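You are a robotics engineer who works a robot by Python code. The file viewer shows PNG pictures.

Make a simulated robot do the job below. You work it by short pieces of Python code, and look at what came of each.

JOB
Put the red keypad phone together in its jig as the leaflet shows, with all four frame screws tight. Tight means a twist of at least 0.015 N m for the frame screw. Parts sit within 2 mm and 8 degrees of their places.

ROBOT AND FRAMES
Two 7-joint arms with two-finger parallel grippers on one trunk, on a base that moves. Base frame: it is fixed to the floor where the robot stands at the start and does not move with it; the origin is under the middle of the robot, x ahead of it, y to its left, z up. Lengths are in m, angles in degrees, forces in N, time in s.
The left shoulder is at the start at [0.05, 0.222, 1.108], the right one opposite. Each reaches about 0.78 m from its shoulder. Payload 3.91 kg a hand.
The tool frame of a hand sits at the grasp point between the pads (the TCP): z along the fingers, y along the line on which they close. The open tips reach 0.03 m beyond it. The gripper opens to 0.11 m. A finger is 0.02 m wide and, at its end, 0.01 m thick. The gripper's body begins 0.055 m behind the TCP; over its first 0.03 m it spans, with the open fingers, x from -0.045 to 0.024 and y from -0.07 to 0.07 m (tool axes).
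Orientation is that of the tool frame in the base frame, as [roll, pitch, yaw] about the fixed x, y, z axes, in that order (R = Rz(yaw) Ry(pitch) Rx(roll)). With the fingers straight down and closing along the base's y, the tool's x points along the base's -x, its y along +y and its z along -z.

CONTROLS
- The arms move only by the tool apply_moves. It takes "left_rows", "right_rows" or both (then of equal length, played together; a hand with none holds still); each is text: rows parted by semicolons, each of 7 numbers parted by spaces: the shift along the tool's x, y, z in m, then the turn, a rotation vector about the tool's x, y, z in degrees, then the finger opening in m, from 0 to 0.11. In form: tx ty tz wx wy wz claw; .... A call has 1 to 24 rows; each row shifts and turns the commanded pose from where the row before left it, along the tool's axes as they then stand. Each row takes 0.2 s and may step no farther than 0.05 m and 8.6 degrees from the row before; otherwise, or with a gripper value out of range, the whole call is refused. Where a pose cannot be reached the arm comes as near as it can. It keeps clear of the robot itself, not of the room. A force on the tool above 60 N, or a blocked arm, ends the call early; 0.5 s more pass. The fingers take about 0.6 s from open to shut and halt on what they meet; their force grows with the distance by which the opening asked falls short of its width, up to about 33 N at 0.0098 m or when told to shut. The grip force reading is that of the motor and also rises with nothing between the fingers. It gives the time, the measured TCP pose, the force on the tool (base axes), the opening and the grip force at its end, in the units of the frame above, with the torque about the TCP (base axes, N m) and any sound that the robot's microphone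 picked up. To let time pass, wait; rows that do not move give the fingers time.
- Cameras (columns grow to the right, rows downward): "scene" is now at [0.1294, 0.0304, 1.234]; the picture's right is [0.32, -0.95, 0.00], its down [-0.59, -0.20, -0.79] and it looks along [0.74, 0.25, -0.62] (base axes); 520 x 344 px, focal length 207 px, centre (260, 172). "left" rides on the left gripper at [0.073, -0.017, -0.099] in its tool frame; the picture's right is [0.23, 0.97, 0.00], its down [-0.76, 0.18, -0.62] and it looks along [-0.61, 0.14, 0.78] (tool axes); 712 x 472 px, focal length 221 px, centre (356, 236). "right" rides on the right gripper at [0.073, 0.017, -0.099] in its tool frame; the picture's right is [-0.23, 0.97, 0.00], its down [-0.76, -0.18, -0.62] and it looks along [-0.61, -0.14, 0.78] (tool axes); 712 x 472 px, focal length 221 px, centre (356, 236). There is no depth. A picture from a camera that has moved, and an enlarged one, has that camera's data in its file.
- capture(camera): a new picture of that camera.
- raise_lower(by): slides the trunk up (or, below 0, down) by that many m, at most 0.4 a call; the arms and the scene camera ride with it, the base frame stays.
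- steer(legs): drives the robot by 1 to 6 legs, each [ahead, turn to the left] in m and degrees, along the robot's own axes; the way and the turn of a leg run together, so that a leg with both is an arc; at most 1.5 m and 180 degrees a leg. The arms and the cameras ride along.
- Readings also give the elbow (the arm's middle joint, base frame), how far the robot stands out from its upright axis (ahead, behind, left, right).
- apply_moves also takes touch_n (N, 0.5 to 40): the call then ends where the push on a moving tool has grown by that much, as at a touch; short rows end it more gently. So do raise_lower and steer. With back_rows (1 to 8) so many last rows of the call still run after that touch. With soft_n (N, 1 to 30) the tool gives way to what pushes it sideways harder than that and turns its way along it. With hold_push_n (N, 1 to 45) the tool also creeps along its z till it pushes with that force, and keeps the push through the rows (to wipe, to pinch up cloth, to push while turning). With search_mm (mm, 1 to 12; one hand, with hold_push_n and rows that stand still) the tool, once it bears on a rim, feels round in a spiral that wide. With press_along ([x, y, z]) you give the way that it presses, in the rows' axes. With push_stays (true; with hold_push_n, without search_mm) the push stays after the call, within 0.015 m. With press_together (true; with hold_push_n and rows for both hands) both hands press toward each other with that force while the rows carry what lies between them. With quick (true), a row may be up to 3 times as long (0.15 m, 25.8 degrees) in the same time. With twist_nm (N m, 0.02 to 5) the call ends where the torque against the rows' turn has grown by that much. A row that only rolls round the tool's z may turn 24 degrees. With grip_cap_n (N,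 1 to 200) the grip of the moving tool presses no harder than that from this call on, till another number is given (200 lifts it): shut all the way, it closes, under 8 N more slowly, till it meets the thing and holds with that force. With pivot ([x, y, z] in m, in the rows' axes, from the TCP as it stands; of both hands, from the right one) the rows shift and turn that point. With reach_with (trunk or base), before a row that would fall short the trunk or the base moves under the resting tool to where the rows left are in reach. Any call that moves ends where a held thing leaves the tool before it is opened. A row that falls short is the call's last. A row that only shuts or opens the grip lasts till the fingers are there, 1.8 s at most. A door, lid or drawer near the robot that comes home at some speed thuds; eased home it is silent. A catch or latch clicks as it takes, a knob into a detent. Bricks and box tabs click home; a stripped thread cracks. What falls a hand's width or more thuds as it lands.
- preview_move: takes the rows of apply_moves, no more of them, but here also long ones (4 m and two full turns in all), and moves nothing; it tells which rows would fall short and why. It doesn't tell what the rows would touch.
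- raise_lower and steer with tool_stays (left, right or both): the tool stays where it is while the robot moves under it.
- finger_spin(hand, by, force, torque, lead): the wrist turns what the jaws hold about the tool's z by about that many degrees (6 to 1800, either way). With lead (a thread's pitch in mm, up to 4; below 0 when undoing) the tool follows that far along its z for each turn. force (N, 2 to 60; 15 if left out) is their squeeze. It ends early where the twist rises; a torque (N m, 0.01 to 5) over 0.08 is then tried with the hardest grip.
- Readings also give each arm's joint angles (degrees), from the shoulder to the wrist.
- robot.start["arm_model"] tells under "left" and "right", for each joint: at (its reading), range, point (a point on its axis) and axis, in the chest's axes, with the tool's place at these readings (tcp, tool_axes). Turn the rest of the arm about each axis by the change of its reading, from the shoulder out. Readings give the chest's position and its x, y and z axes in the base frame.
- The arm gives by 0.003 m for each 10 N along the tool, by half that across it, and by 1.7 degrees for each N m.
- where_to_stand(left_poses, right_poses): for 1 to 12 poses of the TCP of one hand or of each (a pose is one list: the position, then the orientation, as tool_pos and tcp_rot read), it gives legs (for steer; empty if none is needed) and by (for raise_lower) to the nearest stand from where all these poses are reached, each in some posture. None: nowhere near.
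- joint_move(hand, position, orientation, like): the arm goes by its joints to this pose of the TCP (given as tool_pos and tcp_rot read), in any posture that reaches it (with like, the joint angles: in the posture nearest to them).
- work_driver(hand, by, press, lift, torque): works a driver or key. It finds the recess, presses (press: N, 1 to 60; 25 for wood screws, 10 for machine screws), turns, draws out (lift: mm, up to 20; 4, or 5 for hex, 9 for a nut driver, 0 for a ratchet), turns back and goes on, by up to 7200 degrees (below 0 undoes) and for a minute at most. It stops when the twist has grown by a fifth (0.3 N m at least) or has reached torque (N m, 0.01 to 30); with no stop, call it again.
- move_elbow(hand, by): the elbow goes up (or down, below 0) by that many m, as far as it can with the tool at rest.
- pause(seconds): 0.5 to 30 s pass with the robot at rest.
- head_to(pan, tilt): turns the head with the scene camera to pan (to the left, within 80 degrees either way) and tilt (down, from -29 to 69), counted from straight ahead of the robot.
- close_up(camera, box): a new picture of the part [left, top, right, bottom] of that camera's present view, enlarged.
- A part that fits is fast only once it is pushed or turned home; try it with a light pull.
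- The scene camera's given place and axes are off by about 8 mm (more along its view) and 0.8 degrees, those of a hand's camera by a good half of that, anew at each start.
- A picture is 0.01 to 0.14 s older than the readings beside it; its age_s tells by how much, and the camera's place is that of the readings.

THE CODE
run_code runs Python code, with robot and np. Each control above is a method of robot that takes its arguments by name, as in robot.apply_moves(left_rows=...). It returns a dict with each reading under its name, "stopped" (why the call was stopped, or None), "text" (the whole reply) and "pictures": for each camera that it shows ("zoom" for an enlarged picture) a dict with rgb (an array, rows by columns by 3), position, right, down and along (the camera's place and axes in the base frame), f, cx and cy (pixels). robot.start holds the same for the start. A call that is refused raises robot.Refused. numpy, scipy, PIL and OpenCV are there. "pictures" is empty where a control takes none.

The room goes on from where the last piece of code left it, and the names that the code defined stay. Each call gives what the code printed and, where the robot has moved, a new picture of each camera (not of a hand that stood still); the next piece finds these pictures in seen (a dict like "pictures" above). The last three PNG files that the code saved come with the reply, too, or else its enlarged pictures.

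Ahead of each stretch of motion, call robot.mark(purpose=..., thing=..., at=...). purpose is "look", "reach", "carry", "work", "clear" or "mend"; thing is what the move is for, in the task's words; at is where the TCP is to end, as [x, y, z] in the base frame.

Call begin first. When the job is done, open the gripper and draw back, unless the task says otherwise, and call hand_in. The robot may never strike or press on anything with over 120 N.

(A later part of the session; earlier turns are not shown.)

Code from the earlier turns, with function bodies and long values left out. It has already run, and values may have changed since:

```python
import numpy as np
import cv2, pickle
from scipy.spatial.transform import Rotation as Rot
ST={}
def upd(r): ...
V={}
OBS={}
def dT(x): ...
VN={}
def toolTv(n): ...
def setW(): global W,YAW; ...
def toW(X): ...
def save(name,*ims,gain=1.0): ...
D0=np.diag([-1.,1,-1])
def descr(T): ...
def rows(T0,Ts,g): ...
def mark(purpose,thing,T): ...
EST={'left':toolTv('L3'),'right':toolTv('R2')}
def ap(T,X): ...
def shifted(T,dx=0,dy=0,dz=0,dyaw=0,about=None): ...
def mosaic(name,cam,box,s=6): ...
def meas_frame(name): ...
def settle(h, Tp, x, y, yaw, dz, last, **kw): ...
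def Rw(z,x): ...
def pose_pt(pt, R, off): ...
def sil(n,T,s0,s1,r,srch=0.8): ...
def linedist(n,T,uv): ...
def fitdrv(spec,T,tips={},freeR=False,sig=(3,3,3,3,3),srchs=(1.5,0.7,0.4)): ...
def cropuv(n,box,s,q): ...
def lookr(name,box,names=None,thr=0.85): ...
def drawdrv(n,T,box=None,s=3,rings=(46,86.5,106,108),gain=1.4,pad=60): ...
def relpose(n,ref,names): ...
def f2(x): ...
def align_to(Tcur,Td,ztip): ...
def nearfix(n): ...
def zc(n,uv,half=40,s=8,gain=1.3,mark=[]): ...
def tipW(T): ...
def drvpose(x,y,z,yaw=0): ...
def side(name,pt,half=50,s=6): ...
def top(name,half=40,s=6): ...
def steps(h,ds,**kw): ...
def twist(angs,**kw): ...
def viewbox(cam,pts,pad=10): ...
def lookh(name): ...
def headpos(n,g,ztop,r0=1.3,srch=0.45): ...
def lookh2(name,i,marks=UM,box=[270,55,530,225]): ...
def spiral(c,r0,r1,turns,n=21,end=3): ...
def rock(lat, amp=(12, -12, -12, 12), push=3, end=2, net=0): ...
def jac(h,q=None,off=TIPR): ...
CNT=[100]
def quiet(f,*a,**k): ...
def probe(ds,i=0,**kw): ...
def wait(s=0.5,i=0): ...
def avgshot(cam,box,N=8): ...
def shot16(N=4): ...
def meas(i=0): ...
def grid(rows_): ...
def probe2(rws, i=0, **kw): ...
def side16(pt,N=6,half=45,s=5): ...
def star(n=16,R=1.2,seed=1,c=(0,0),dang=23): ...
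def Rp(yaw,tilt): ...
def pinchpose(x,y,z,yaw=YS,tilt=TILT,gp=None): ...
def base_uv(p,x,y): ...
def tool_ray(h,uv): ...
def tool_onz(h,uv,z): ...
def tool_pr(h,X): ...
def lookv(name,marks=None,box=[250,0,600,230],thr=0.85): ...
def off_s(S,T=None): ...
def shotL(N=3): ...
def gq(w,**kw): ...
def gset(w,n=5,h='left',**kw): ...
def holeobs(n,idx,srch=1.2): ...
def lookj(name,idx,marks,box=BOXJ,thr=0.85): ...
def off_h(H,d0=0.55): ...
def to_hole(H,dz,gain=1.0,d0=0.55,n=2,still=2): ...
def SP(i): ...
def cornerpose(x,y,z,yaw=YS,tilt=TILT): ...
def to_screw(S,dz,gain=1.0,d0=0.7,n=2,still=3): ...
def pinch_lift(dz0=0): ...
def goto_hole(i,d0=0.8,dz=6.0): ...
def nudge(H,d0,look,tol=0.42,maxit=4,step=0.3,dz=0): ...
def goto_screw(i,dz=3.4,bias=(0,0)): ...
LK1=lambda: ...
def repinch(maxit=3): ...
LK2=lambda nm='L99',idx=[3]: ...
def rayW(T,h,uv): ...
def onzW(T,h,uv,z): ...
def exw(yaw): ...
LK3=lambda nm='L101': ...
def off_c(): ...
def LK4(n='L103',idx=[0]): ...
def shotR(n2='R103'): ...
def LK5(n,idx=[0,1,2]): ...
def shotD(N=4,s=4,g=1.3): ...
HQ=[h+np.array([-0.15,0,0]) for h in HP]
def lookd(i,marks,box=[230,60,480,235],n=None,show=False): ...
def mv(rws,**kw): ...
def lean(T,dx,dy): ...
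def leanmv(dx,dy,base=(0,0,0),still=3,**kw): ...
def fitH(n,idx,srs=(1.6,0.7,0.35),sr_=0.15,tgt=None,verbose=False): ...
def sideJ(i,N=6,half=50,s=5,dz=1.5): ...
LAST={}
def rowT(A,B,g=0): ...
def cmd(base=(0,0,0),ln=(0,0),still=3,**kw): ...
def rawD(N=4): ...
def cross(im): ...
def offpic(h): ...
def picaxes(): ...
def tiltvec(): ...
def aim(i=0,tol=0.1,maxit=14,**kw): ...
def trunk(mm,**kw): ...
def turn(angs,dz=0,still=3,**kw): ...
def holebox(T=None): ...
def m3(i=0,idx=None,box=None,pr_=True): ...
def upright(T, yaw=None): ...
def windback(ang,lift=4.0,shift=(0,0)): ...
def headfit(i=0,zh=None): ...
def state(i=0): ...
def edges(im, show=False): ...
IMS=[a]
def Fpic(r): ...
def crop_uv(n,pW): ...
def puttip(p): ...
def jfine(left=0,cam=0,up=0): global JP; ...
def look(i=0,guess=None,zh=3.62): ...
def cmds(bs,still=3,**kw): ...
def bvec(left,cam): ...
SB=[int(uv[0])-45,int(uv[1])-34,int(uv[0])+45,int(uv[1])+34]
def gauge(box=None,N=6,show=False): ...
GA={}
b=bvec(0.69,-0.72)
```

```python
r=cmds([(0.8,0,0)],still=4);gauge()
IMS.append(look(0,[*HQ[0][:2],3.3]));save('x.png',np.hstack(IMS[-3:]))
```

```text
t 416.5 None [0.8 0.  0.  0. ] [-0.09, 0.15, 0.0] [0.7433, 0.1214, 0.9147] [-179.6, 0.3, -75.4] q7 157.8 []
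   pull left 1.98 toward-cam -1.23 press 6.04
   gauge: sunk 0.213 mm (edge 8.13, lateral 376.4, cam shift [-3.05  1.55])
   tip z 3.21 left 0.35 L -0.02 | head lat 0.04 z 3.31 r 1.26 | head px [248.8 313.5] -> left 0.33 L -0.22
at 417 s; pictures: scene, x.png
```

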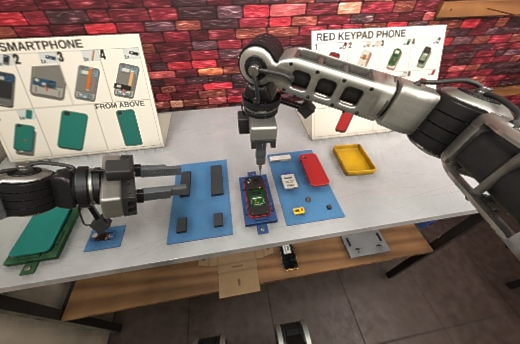

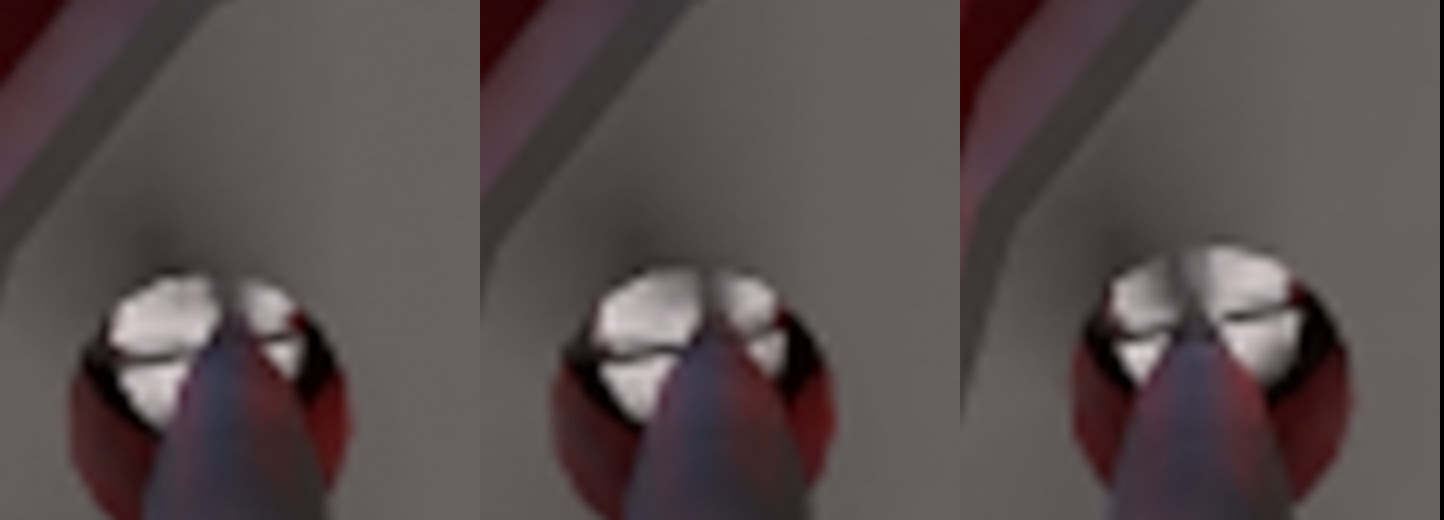

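```python
def unload_shift(k=0.8):
    t=LAST['t'];l,u=picaxes();o=t[:2]-HQ[0][:2]-0.2*u;F=np.array(ST['right_mean force'])@W[:3,:3]
    return o-F[:2]*k
print(unload_shift(),ST['right_tool_pos'])
b=np.array([742.3-743.3-1.3,122.0-121.4-0.7]);print(b)
r=cmds([(b[0]/2,b[1]/2,1.8),(b[0]/2,b[1]/2,1.8)]+[(0,0,0,-22.5)]*14,still=2)
IMS.append(look(0,[*HQ[0][:2],4.8]));gauge();save('x.png',np.hstack([IMS[-9],IMS[-2],IMS[-1]]))
```

```text
[2.2015 0.5542] [0.7433, 0.1214, 0.9147]
[-2.3 -0.1]
t 420.3 None [  -2.3   -0.1    3.6 -315. ] [-0.03, -0.01, 0.0] [0.7425, 0.1221, 0.914] [-179.8, 0.5, -120.1] q7 -156.0 []
   pull left -0.44 toward-cam 0.15 press 0.33
   tip z 3.25 left -0.92 L 0.20 | head lat -0.13 z 3.52 r 1.42 | head px [165.1 337.2] -> left -0.83 L 0.14
   gauge: sunk 0.165 mm (edge 5.99, lateral 382.8, cam shift [-0.9   0.09])
at 420 s; pictures: scene, right, x.png
```

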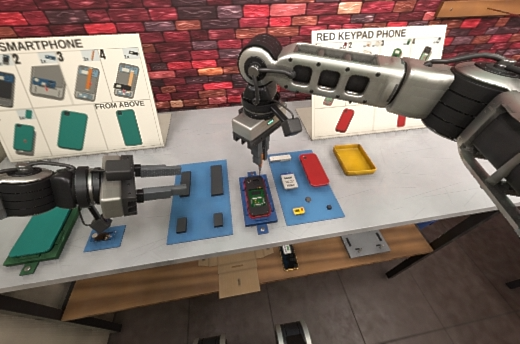

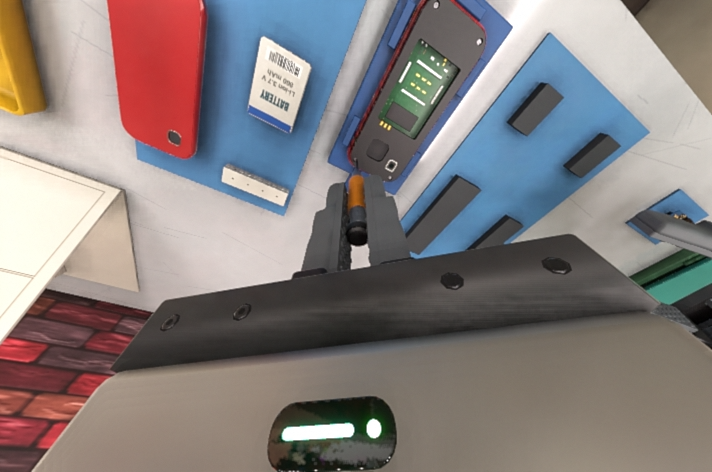

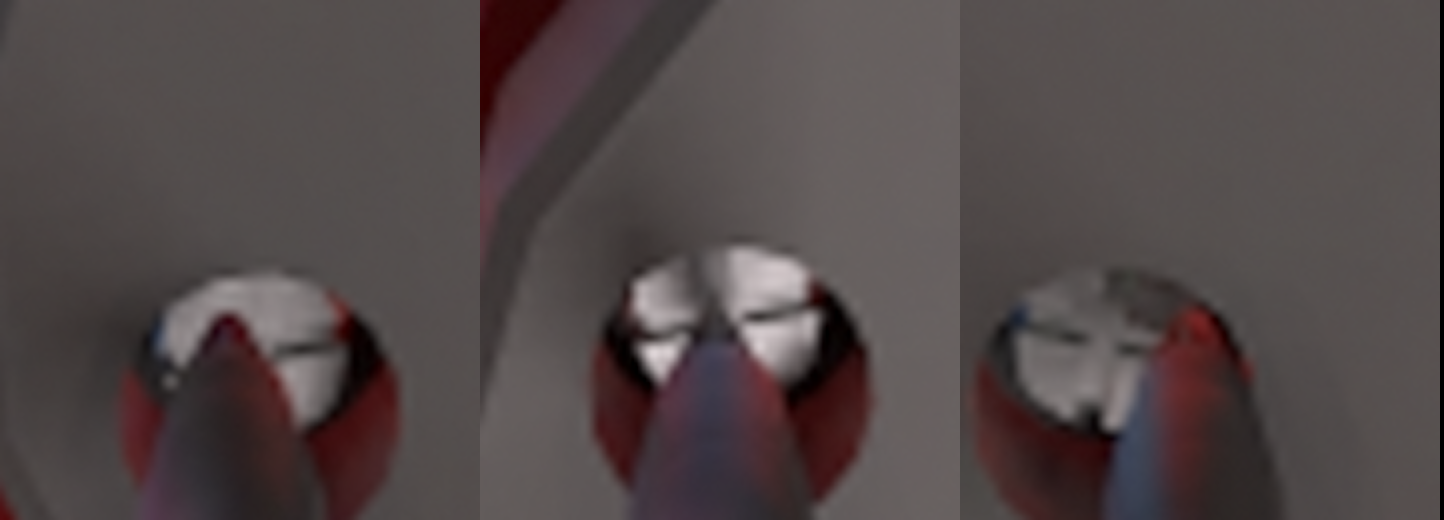

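```python
b=bvec(0.9,0.0);print(b)
r=cmds([(0,0,1.0),(b[0],b[1],0),(0,0,0),(0,0,-1.5),(0,0,-1.5)],still=3);gauge()
IMS.append(look(0,[*HQ[0][:2],3.2]));save('x.png',np.hstack(IMS[-3:]))
```

```text
[ 0.6704 -0.6004]
t 421.9 None [ 0.67 -0.6  -2.    0.  ] [-0.05, 0.06, 0.02] [0.7416, 0.1217, 0.9142] [-179.8, 0.5, -120.2] q7 -156.0 []
   pull left -0.13 toward-cam -0.98 press 3.87
   gauge: sunk 0.324 mm (edge 6.64, lateral 383.7, cam shift [-1.44 -0.35])
   tip z 3.06 left -0.26 L 0.61 | head lat -0.06 z 3.25 r 1.35 | head px [212.2 365.7] -> left -0.18 L 0.56
at 422 s; pictures: scene, x.png
```

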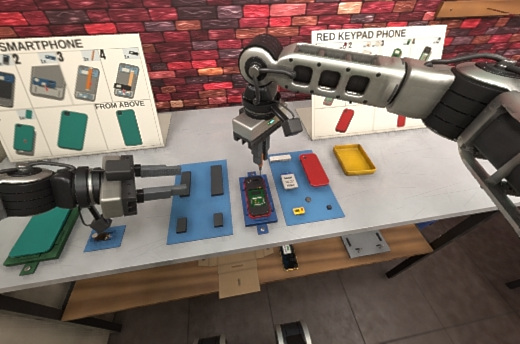

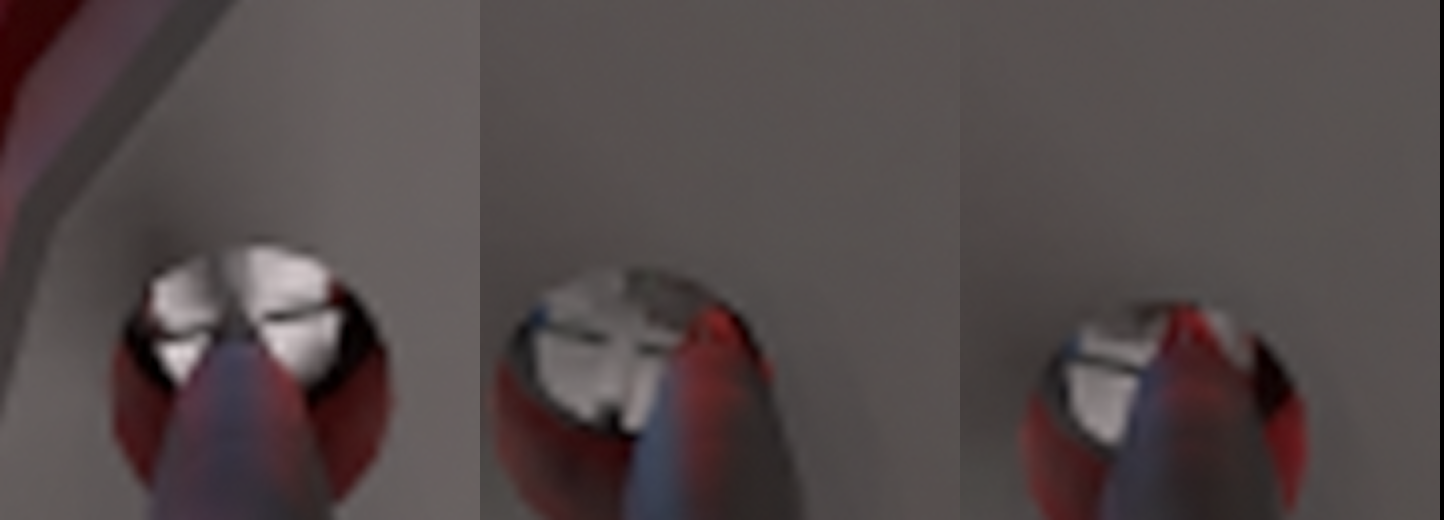

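```python
def stroke(ang=315,step=21,push=5,tw=0.02,pre=0,still=2):
    n=int(np.ceil(ang/step));rws=['0 0 0 0 0 0 0']*pre+['0 0 0 0 0 %.2f 0'%(ang/n)]*n+['0 0 0 0 0 0 0']*still
    q0=ST['right_joint angles'][6];kw={}
    if push: kw['hold_push_n']=push
    if tw: kw['twist_nm']=tw
    r=upd(robot.apply_moves(right_rows='; '.join(rws),**kw));puttip(LAST['t'])
    print('t',r['t'],'stop:',r['stopped'],'turned %.0f'%(r['right_joint angles'][6]-q0),'q7',r['right_joint angles'][6],'Tq',r['right_torque'],r['right_tool_pos'],r['right_tcp_rot'],[l for l in r['text'].split('\n') if l.startswith('heard')]);Fpic(r);return r
r=stroke();print(r['text']);gauge()
IMS.append(look(0,[*HQ[0][:2],3.0]));save('x.png',np.hstack(IMS[-3:]))
```

```text
t 426.1 stop: None turned 314 q7 158.2 Tq [0.04, 0.01, 0.0] [0.7419, 0.1218, 0.914] [-179.4, 0.4, -75.5] []
   pull left -0.78 toward-cam -0.39 press 5.61
t: 426.1
left_tool_pos: [0.6297, 0.2892, 0.9099]
left_tcp_rot: [-179.5, 70.2, 124.9]
left_wrist_force: [-0.3, 0.5, 0.6]
left_mean force: [0.17, -0.19, -0.14]
left_torque: [-0.01, 0.02, 0.05]
left_grip_width: 0.0452
left_grip_force: 0.0
left_joint angles: [94.1, 66.4, -121.6, 115.9, 0.1, 20.9, 70.2]
left_elbow: [0.3036, 0.5634, 1.1066]
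right_tool_pos: [0.7419, 0.1218, 0.914]
right_tcp_rot: [-179.4, 0.4, -75.5]
right_wrist_force: [-0.4, -0.1, 3.3]
right_mean force: [0.79, -0.38, 5.61]
right_torque: [0.04, 0.01, 0.0]
right_grip_width: 0.0105
right_grip_force: 33.3
right_joint angles: [78.2, 22.2, -74.1, 89.8, -101.7, 100.5, 158.2]
right_elbow: [0.6848, -0.161, 1.0524]
right joints allow a turn about the tool's z of: [20.0, -330.0]
trunk travel left (down, up): [-0.348, 0.134]
robot x, y, heading: [0.2755, 0.0435, 17.7]
stands out: [0.524, 0.293, 0.558, 0.383]
chest position: [0.2761, 0.0431, 1.1042]
chest axes: [[0.9523, 0.3051, 0.0003], [-0.3051, 0.9523, 0.0], [-0.0003, -0.0001, 1.0]]
head pan, tilt: [-8.0, 48.0]
stops so far: 1
   gauge: sunk 0.398 mm (edge 8.21, lateral 380.1, cam shift [-1.94  0.68])
   tip z 3.09 left -0.04 L -0.21 | head lat -0.01 z 3.24 r 1.24 | head px [223.7 300.2] -> left -0.02 L -0.41
at 426 s; pictures: scene, right, x.png
```

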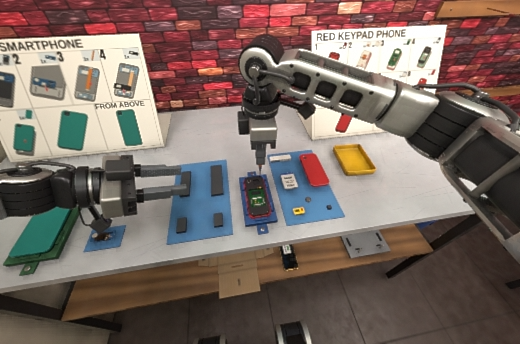

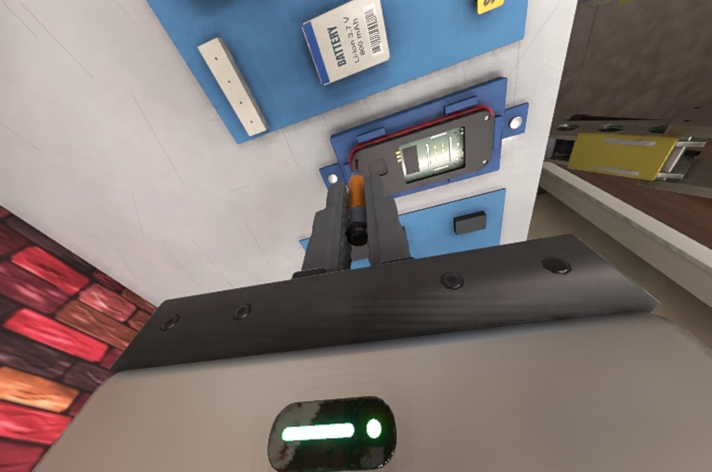

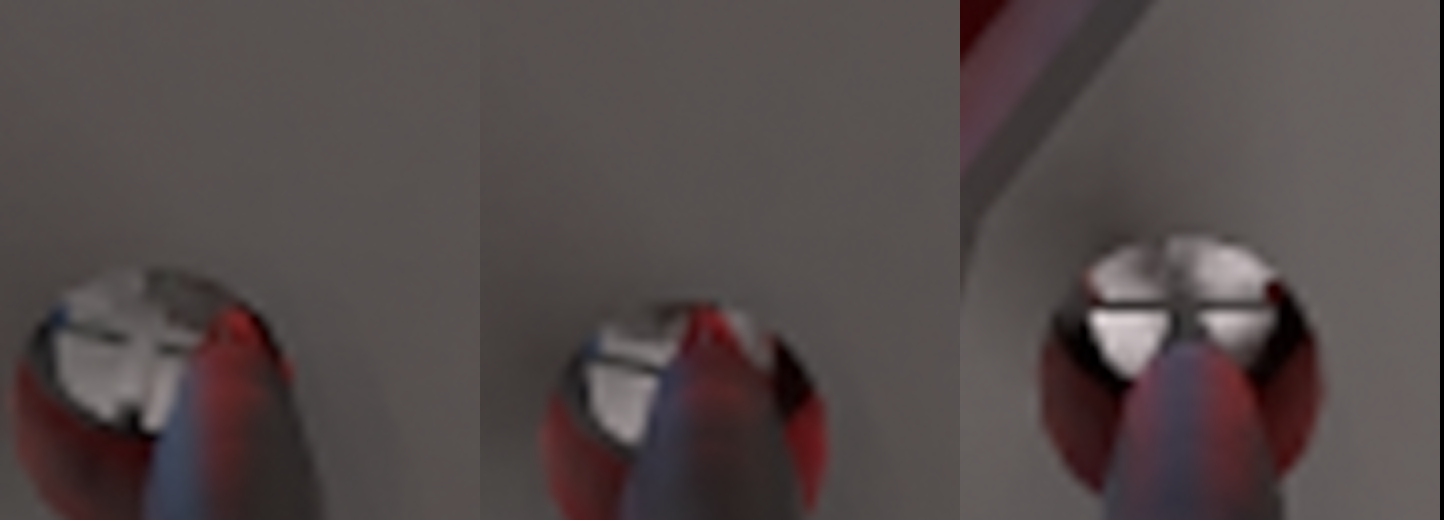

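```python
ZH={0:2.9}
def wind(i,shift=(0,0),lift=4.2,to=-157):
    ang=ST['right_joint angles'][6]-to;n=int(np.ceil(ang/23.5))
    r=cmds([(shift[0]/2,shift[1]/2,lift/2)]*2+[(0,0,0,-ang/n)]*n,still=0)
    puttip([*HQ[i][:2],ZH[i]+1.5]);t,o=m3(i,pr_=False);l,u=picaxes();o=o-0.2*u;LAST['t']=t;LAST['o']=o
    print('   hover z %.2f off(base) %s'%(t[2],np.round(W[:2,:2]@o,2)));return t,W[:2,:2]@o
def Fpic(r):
    l,u=picaxes();F=np.array(r['right_mean force'] if r.get('right_mean force') else r['right_wrist_force'])@W[:3,:3];print('   pull left %.2f toward-cam %.2f press %.2f'%(-F[:2]@l,-F[:2]@u,F[2]))
t,o=wind(0);IMS.append(shotD(4));gauge();save('x.png',np.hstack(IMS[-3:]))
```

```text
t 430.0 None [   0.     0.     4.2 -315.2] [0.04, -0.01, 0.03] [0.7426, 0.1222, 0.9142] [-179.7, 0.5, -120.3] q7 -156.0 []
   pull left -0.12 toward-cam -0.57 press -0.60
   hover z 4.63 off(base) [ 0.06 -0.17]
   gauge: sunk -1.109 mm (edge -2.48, lateral 383.1, cam shift [-0.03 -0.31])
at 430 s; pictures: scene, right, x.png
```

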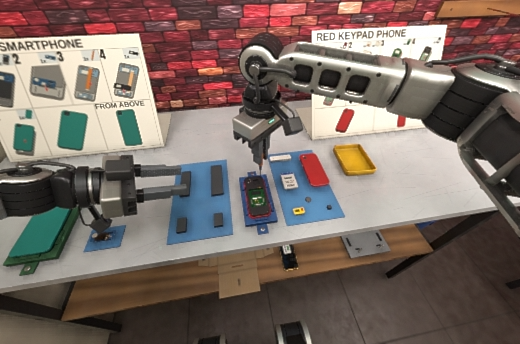

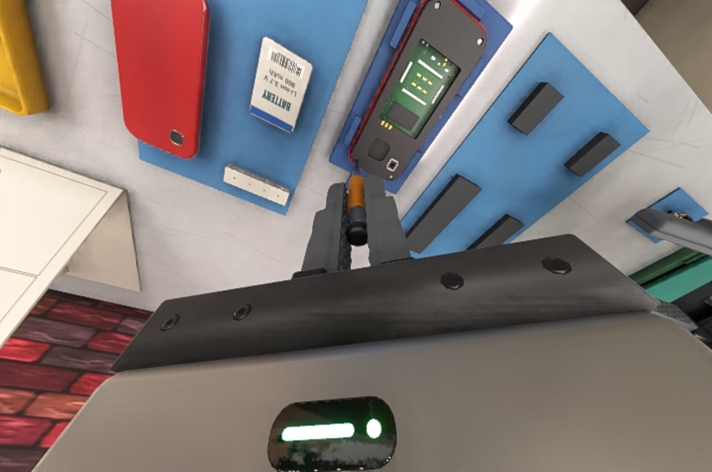

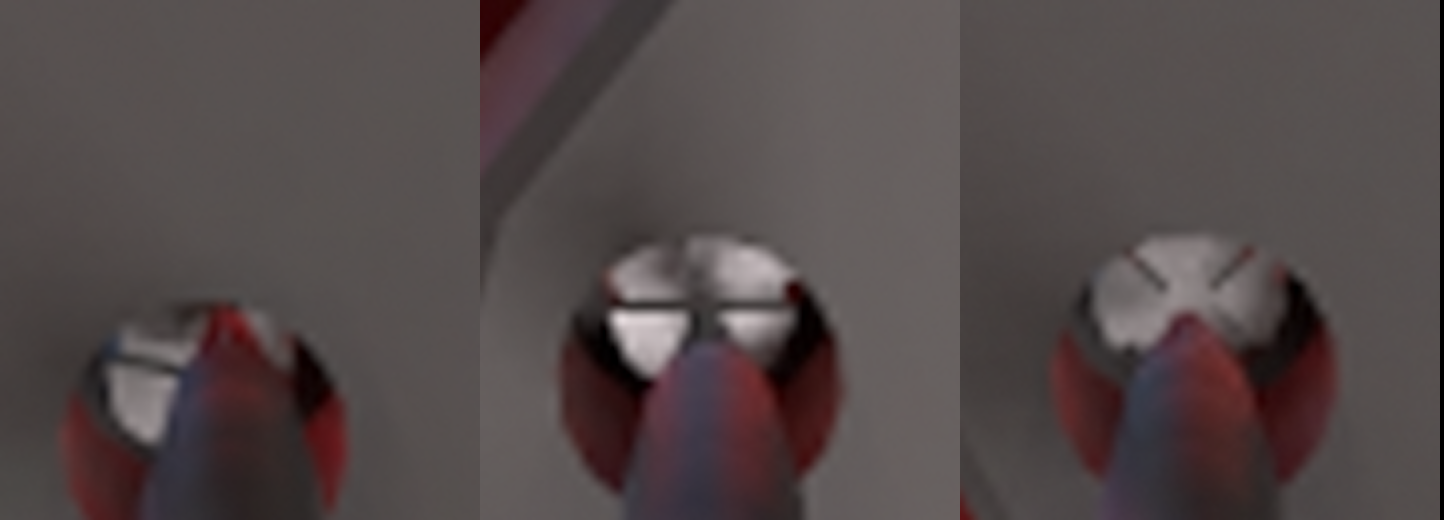

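```python
r=stroke(pre=2,still=0);gauge()
IMS.append(look(0,[*HQ[0][:2],2.8]));save('x.png',np.hstack(IMS[-3:]))
```

```text
t 434.8 stop: stopped in row 17 (right hand): the torque grew by the amount asked; the commanded pose is now the measured one turned 314 q7 157.6 Tq [-0.01, -0.01, 0.02] [0.7429, 0.1209, 0.9142] [-179.1, 0.4, -75.1] []
   pull left 0.10 toward-cam 0.20 press 0.50
   gauge: sunk 0.533 mm (edge 8.13, lateral 381.1, cam shift [-0.94 -0.06])
   tip z 2.83 left 0.12 L 0.13 | head lat 0.02 z 3.31 r 1.22 | head px [231.8 335.6] -> left 0.09 L 0.11
at 435 s; pictures: scene, right, x.png
```

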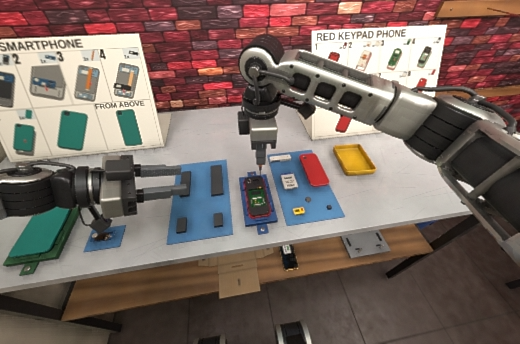

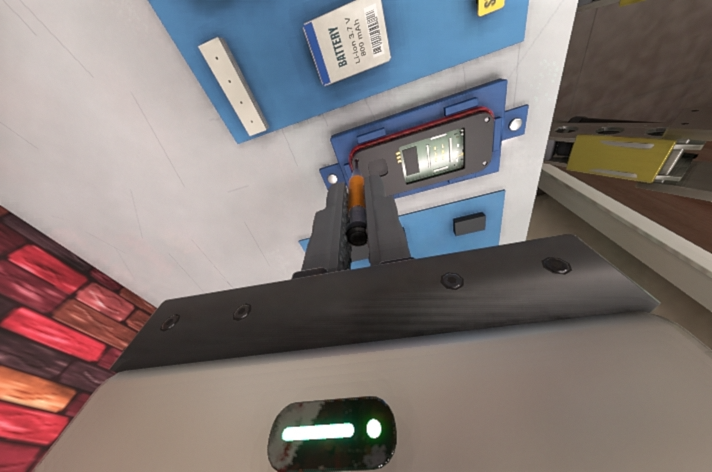

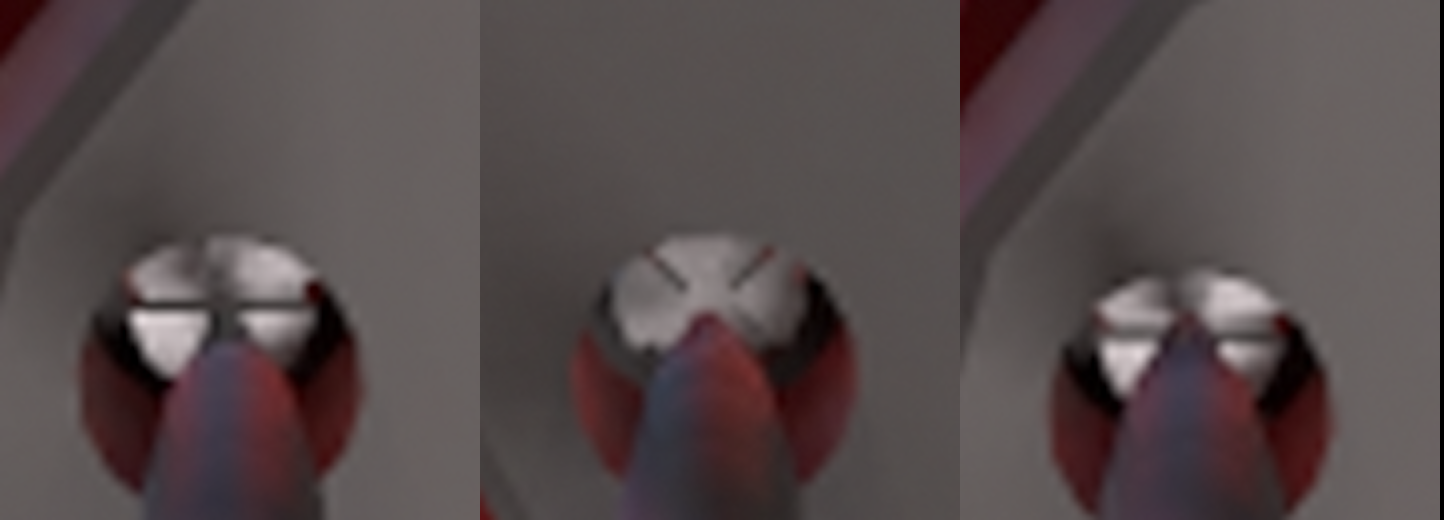

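```python
ZH[0]=2.7
t,o=wind(0,lift=2.2);IMS.append(shotD(4));gauge();save('x.png',np.hstack(IMS[-3:]))
```

```text
t 438.5 None [   0.     0.     2.2 -314.6] [-0.03, 0.0, -0.01] [0.7422, 0.1213, 0.9157] [-179.7, 0.8, -120.4] q7 -155.8 []
   pull left 0.48 toward-cam 0.37 press 1.00
   hover z 4.59 off(base) [ 0.91 -0.13]
   gauge: sunk -1.050 mm (edge -2.28, lateral 380.2, cam shift [-0.61 -0.6 ])
at 438 s; pictures: scene, right, x.png
```

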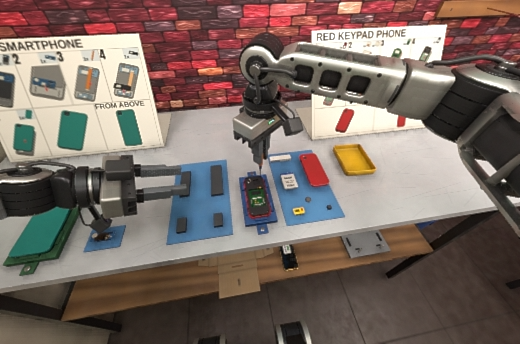

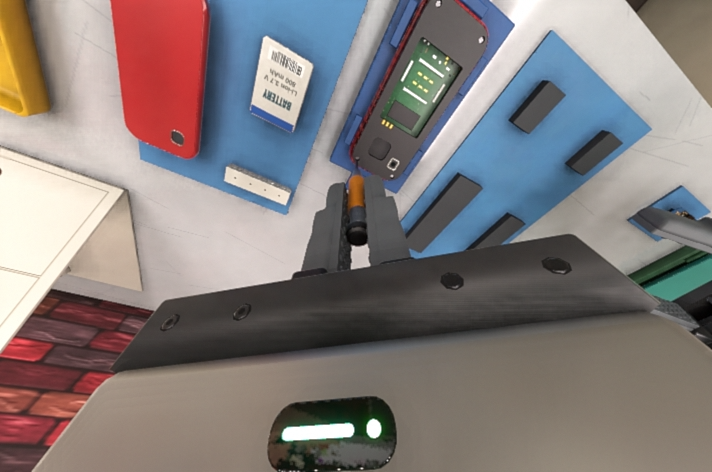

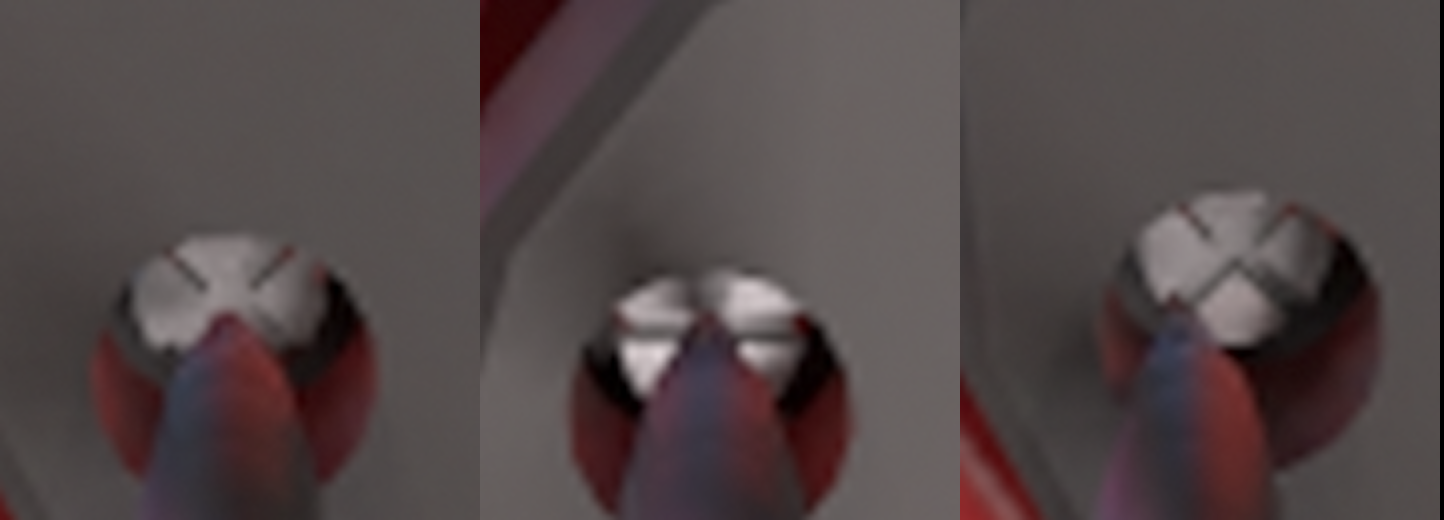

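```python
r=cmds([(-0.9,0.1,-0.8)],still=1)
r=stroke(ang=40,step=5,pre=3,still=1);gauge()
IMS.append(look(0,[*HQ[0][:2],2.8]));save('x.png',np.hstack(IMS[-3:]))
```

```text
t 439.1 None [-0.9  0.1 -0.8  0. ] [0.01, 0.01, 0.03] [0.7421, 0.1207, 0.9159] [-179.6, 0.8, -120.6] q7 -155.6 []
   pull left -0.57 toward-cam 0.11 press -0.60
t 440.6 stop: stopped in row 5 (right hand): the torque grew by the amount asked; the commanded pose is now the measured one turned 2 q7 -153.3 Tq [0.04, 0.01, 0.02] [0.7414, 0.1206, 0.9142] [-179.6, 1.0, -122.8] []
   pull left 0.00 toward-cam 0.85 press 0.40
   gauge: sunk 0.715 mm (edge 8.72, lateral 384.1, cam shift [-1.1  -0.64])
   tip z 2.72 left -0.17 L 0.27 | head lat 0.06 z 2.68 r 1.22 | head px [208.8 332. ] -> left -0.23 L 0.06
at 441 s; pictures: scene, x.png
```

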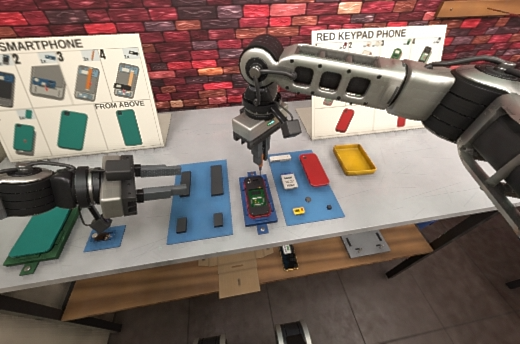

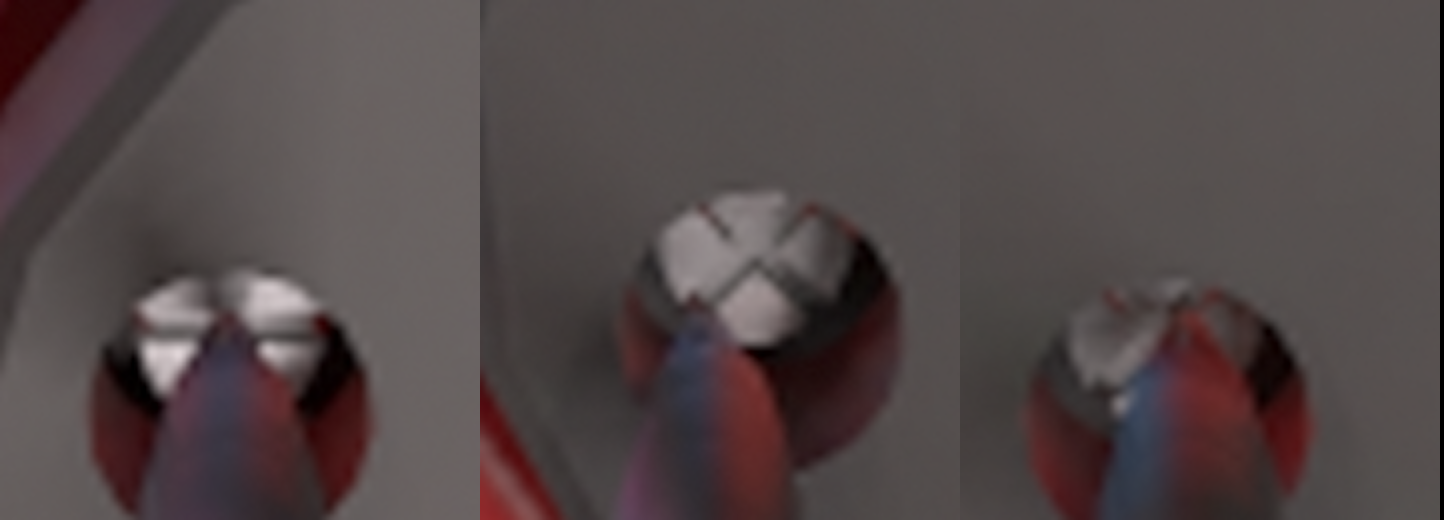

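```python
r=stroke(ang=24,step=2,push=6,tw=0.026,pre=4,still=1);gauge()
IMS.append(look(0,[*HQ[0][:2],2.8]));save('x.png',np.hstack(IMS[-3:]));print(r['text'])
```

```text
t 445.4 stop: None turned 24 q7 -129.4 Tq [-0.07, 0.01, 0.04] [0.7413, 0.1223, 0.9135] [-179.8, 1.1, -146.7] []
   pull left 0.09 toward-cam -1.04 press 6.00
   gauge: sunk 0.815 mm (edge 10.97, lateral 378.2, cam shift [-2.2  0.8])
   tip z 2.74 left -0.53 L -0.59 | head lat 0.04 z 2.89 r 1.23 | head px [180.3 273.6] -> left -0.62 L -0.81
t: 445.4
left_tool_pos: [0.6295, 0.2891, 0.9101]
left_tcp_rot: [-179.5, 70.1, 124.8]
left_wrist_force: [-0.1, 0.0, 0.3]
left_torque: [0.01, 0.02, 0.01]
left_grip_width: 0.0452
left_grip_force: 0.1
left_joint angles: [94.1, 66.4, -121.6, 115.9, 0.1, 20.9, 70.2]
left_elbow: [0.3036, 0.5634, 1.1066]
right_tool_pos: [0.7413, 0.1223, 0.9135]
right_tcp_rot: [-179.8, 1.1, -146.7]
right_wrist_force: [-1.0, -0.3, 6.0]
right_torque: [-0.07, 0.01, 0.04]
right_grip_width: 0.0105
right_grip_force: 32.9
right_joint angles: [85.4, 23.3, -84.0, 89.9, -95.2, 93.6, -129.4]
right_elbow: [0.6891, -0.1616, 1.0853]
right joints allow a turn about the tool's z of: [300.0, -40.0]
trunk travel left (down, up): [-0.347, 0.136]
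robot x, y, heading: [0.2755, 0.0435, 17.7]
stands out: [0.514, 0.293, 0.558, 0.384]
chest position: [0.2755, 0.0432, 1.1052]
chest axes: [[0.9523, 0.3051, 0.0005], [-0.3051, 0.9523, 0.0], [-0.0005, -0.0001, 1.0]]
head pan, tilt: [-8.0, 48.0]
stops so far: 1
at 445 s; pictures: scene, right, x.png
```

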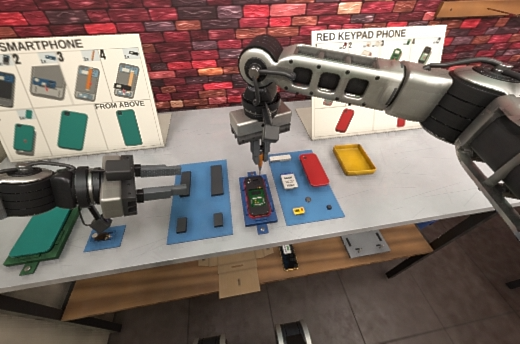

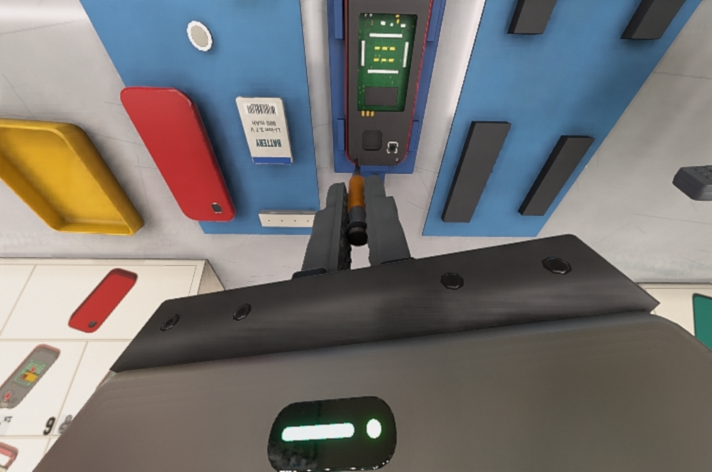

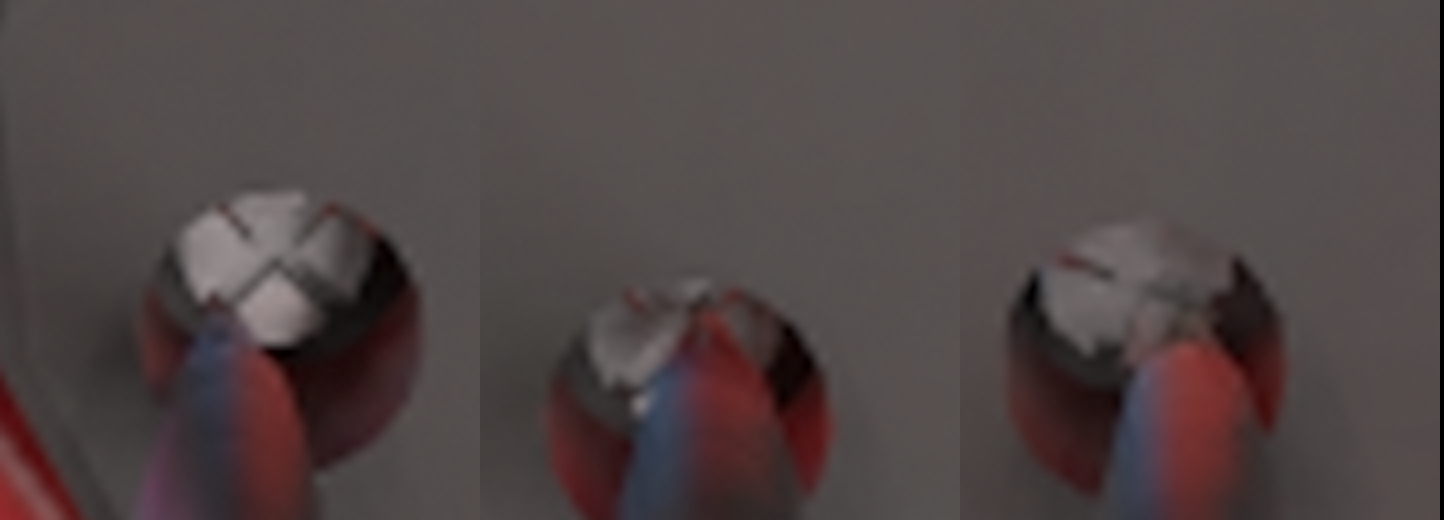

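```python
TIPC=np.array([0.20,-0.15,91.65])
def unloaded():
    F=np.array(ST['right_wrist_force'])@W[:3,:3]
    if F[2]<1.5: return EST['right']
    return shifted(EST['right'],-F[0]*0.9,-F[1]*0.9,-F[2]*0.46)
def poses(Ts,still=0,**kw):
    r=upd(robot.apply_moves(right_rows=rows(EST['right'],Ts+[Ts[-1]]*still,0),**kw));EST['right']=Ts[-1]
    print('t',r['t'],r['stopped'],r['right_tool_pos'],r['right_tcp_rot'],'q7',r['right_joint angles'][6],r['right_wrist_force'],[l for l in r['text'].split('\n') if l.startswith('heard')]);return r
def tippose(p,yaw): return pose_pt(np.array(p,float),Rot.from_euler('z',yaw,degrees=True).as_matrix()@D0,TIPC)
def tohole(i,q7=-160,z=7.2,dq=0):
    A=unloaded();EST['right']=A;t=toW(ap(A,TIPC));y0=descr(A)[1][2];y1=y0+(ST['right_joint angles'][6]+dq-q7)
    p1=np.r_[HQ[i][:2],z];Ts=[shifted(A,0,0,(6.5-t[2])*0.5),shifted(A,0,0,6.8-t[2])]
    n=int(max(np.ceil(abs(y1-y0)/8.2),np.ceil(np.linalg.norm(p1[:2]-t[:2])/14)+2))
    n2=0
    if n>12:
        n=12;rest=y1-y0-np.sign(y1-y0)*8.2*12;n2=int(np.ceil(abs(rest)/23.5));ym=y1-rest
    else: ym=y1
    for k in range(1,n+1):
        s=k/n;e=s*s*(3-2*s);p=t[:2]+(p1[:2]-t[:2])*e;zz=6.8+(z-6.8)*s+5*np.sin(np.pi*s)**0.6
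        Ts.append(tippose([*p,zz if k<n else z],y0+(ym-y0)*s))
    for k in range(1,n2+1): Ts.append(Ts[n+1]@dT([0,0,0,0,0,-np.radians(rest*k/n2)]))
    mark('reach','frame screw '+['far right','far left','near left','near right'][i],Ts[-1])
    r=poses(Ts);return hov(i,z)
def hov(i,z):
    puttip([*HQ[i][:2],z]);t,o=m3(i,pr_=False);t=toW(ap(EST['right'],TIPC));c=headfit(i)[0];o=t[:2]-HQ[i][:2];LAST['t']=t
    print('   hover z %.2f off(base) %s ang %s'%(t[2],np.round(W[:2,:2]@o,2),descr(EST['right'])[1]));return t,W[:2,:2]@o
print(HQ,descr(EST['right']))
t,o=tohole(1);IMS.append(shotD(4));print(headfit(1));save('x.png',np.hstack(IMS[-2:]))
```

```text
[array([ 51.2699, -17.4151,   5.7641]), array([51.2181, 17.4848,  5.7017]), array([-51.3818,  17.3325,   5.7037]), array([-51.33  , -17.5674,   5.7661])] (array([ 50.37, -16.93,  94.38]), array([-0.09, -1.13, 14.21]))
t 447.1 None [0.729, 0.1545, 0.9182] [-179.9, -0.2, -116.2] q7 -158.1 [-0.6, 0.5, 0.7] []
   hover z 7.09 off(base) [0.29 0.5 ] ang [ 0.13  0.09 44.56]
(array([51.5155, 17.6322,  3.55  ]), np.float64(0.23259520057436656), np.float64(4.652258256325773), np.float64(1.3460086466031347), np.float64(0.056374840581337016))
at 447 s; pictures: scene, right, x.png
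```

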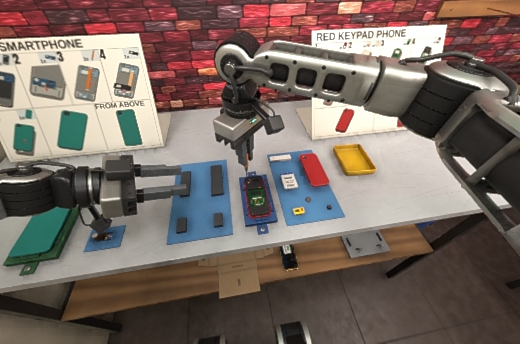

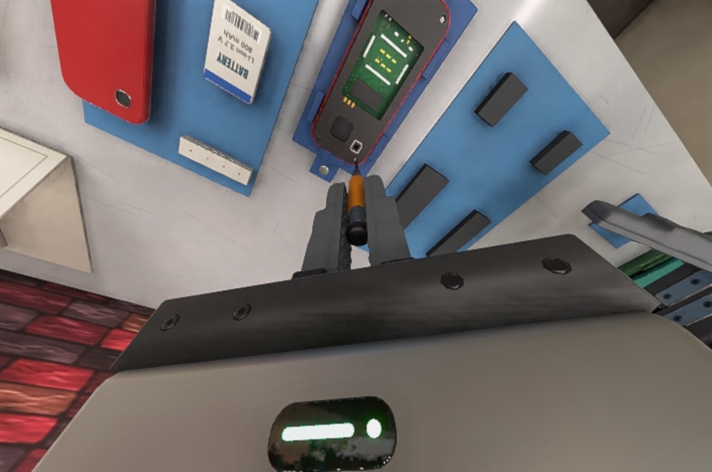

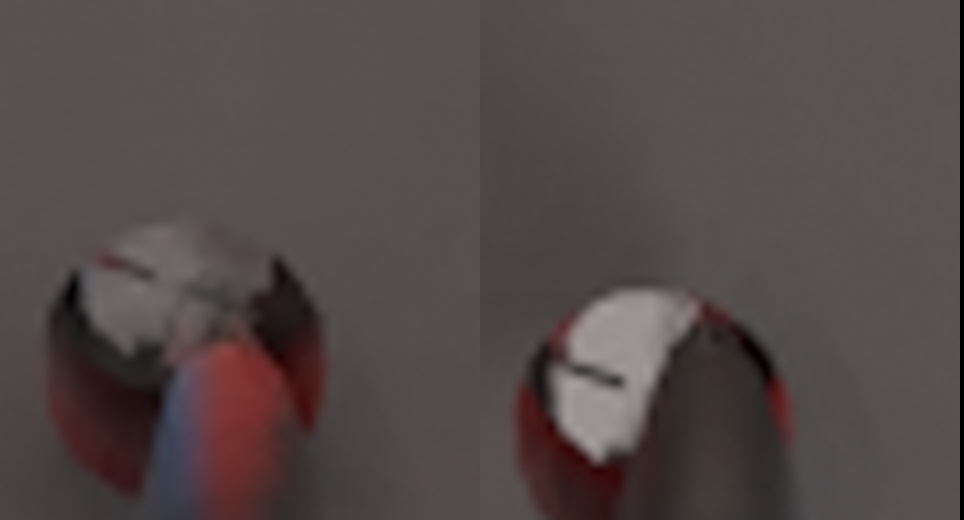

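```python
l,u=picaxes()
puttip([*(HQ[1][:2]-0.7*l+1.8*u),7.1]);t,o=m3(1);print(t,o,headfit(1))
n=LAST['n'];print(crop_uv(n,HQ[1]))
print([ (k,np.round(v,1)) for k,v in OBS.items() if k[0]==n])
im=V[n]['rgb'];print(im.shape);save('x.png',im)
```

```text
   holes [0, 1, 2] of [0, 1, 2, 3] z 7.59 off [-2.16 -0.57] ang [ 0.12  0.08 44.72]
[49.0702 16.8949  7.5927] [-2.1579 -0.5699] (array([51.3026, 17.5345,  3.55  ]), np.float64(-0.010965708989198363), np.float64(3.7234975895555174), np.float64(1.3822960672805136), np.float64(0.03027253319106782))
[177.5417 423.4806]
[(('D188', 'H0'), array([  59.7, 1038.9,    0.3])), (('D188', 'H1'), array([ 280.3, 1173.6,    0.6])), (('D188', 'H2'), array([804.6, 325.6,   0.3]))]
(1230, 858, 3)
at 447 s; pictures: x.png
```

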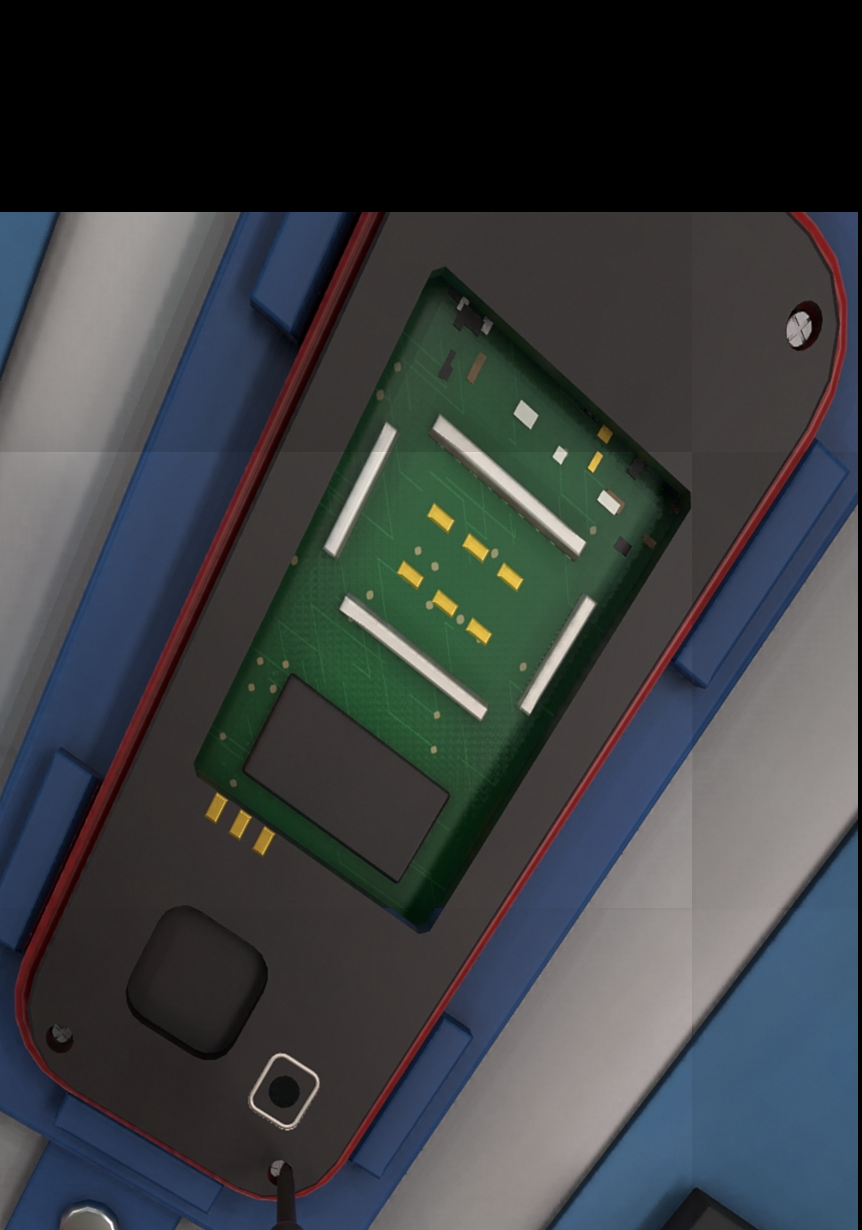

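```python
def m4(i,guess):
    puttip(guess);box,idx=holebox();box=[max(0,box[0]-4),max(0,box[1]-4),box[2]+4,box[3]+4]
    CNT[0]+=1;n='D%d'%CNT[0];mosaic(n,'right',box);best=None
    for d in [(0,0),(1.3,0),(-1.3,0),(0,1.3),(0,-1.3),(2,2),(-2,2),(2,-2),(-2,-2),(2.8,0),(-2.8,0),(0,2.8),(0,-2.8)]:
        VN[n]=np.zeros(6);D=np.linalg.inv(toolTv(n))@shifted(EST['right'],d[0],d[1],0);VN[n][:3]=D[:3,3]
        g=fitH(n,idx,srs=(1.5,0.8,0.4,0.3),tgt=i);sc=len(g)+0.5*(i in g)
        if best is None or sc>best[0]: best=(sc,VN[n].copy(),g)
        if i in g and len(g)>=min(2,len(idx)): break
    VN[n]=best[1];g=best[2]
    if len(g): EST['right']=toolTv(n)
    t=toW(ap(EST['right'],TIPC));o=t[:2]-HQ[i][:2]-np.array(g.get(i,[0,0]))
    for k in [k for k in V if k[0] in'DM' and k[1:].isdigit() and k!=n][:-3]: V.pop(k)
    LAST['n']=n;LAST['t']=t;print('   tip z %.2f off(base) %s holes %s ang %s'%(t[2],np.round(W[:2,:2]@o,2),list(g),descr(EST['right'])[1]));return t,W[:2,:2]@o,g
def hov(i,z): return m4(i,[*HQ[i][:2],z])[:2]
t,o,g=m4(1,[49.2,17,7.5])
r=cmds([(-o[0],-o[1],-0.3),(0,0,-1.5)],still=1)
t,o=hov(1,5.7);IMS.append(shotD(4));print(headfit(1));save('x.png',np.hstack(IMS[-2:]))
```

```text
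tip z 7.59 off(base) [-1.72 -1.05] holes [0, 1, 2] ang [ 0.12  0.09 44.72]
t 447.9 None [ 1.72  1.05 -1.8   0.  ] [-0.03, 0.0, 0.01] [0.7325, 0.1544, 0.917] [180.0, -0.1, -116.3] q7 -158.4 []
   pull left 0.32 toward-cam 0.25 press -0.10
   tip z 5.62 off(base) [ 0.55 -0.38] holes [0, 1, 2] ang [ 0.04  0.05 44.57]
(array([51.3499, 17.4263,  3.55  ]), np.float64(0.08426173927912839), np.float64(3.942800083705945), np.float64(1.3015192148155637), np.float64(0.0246387452483513))
at 448 s; pictures: scene, x.png
```

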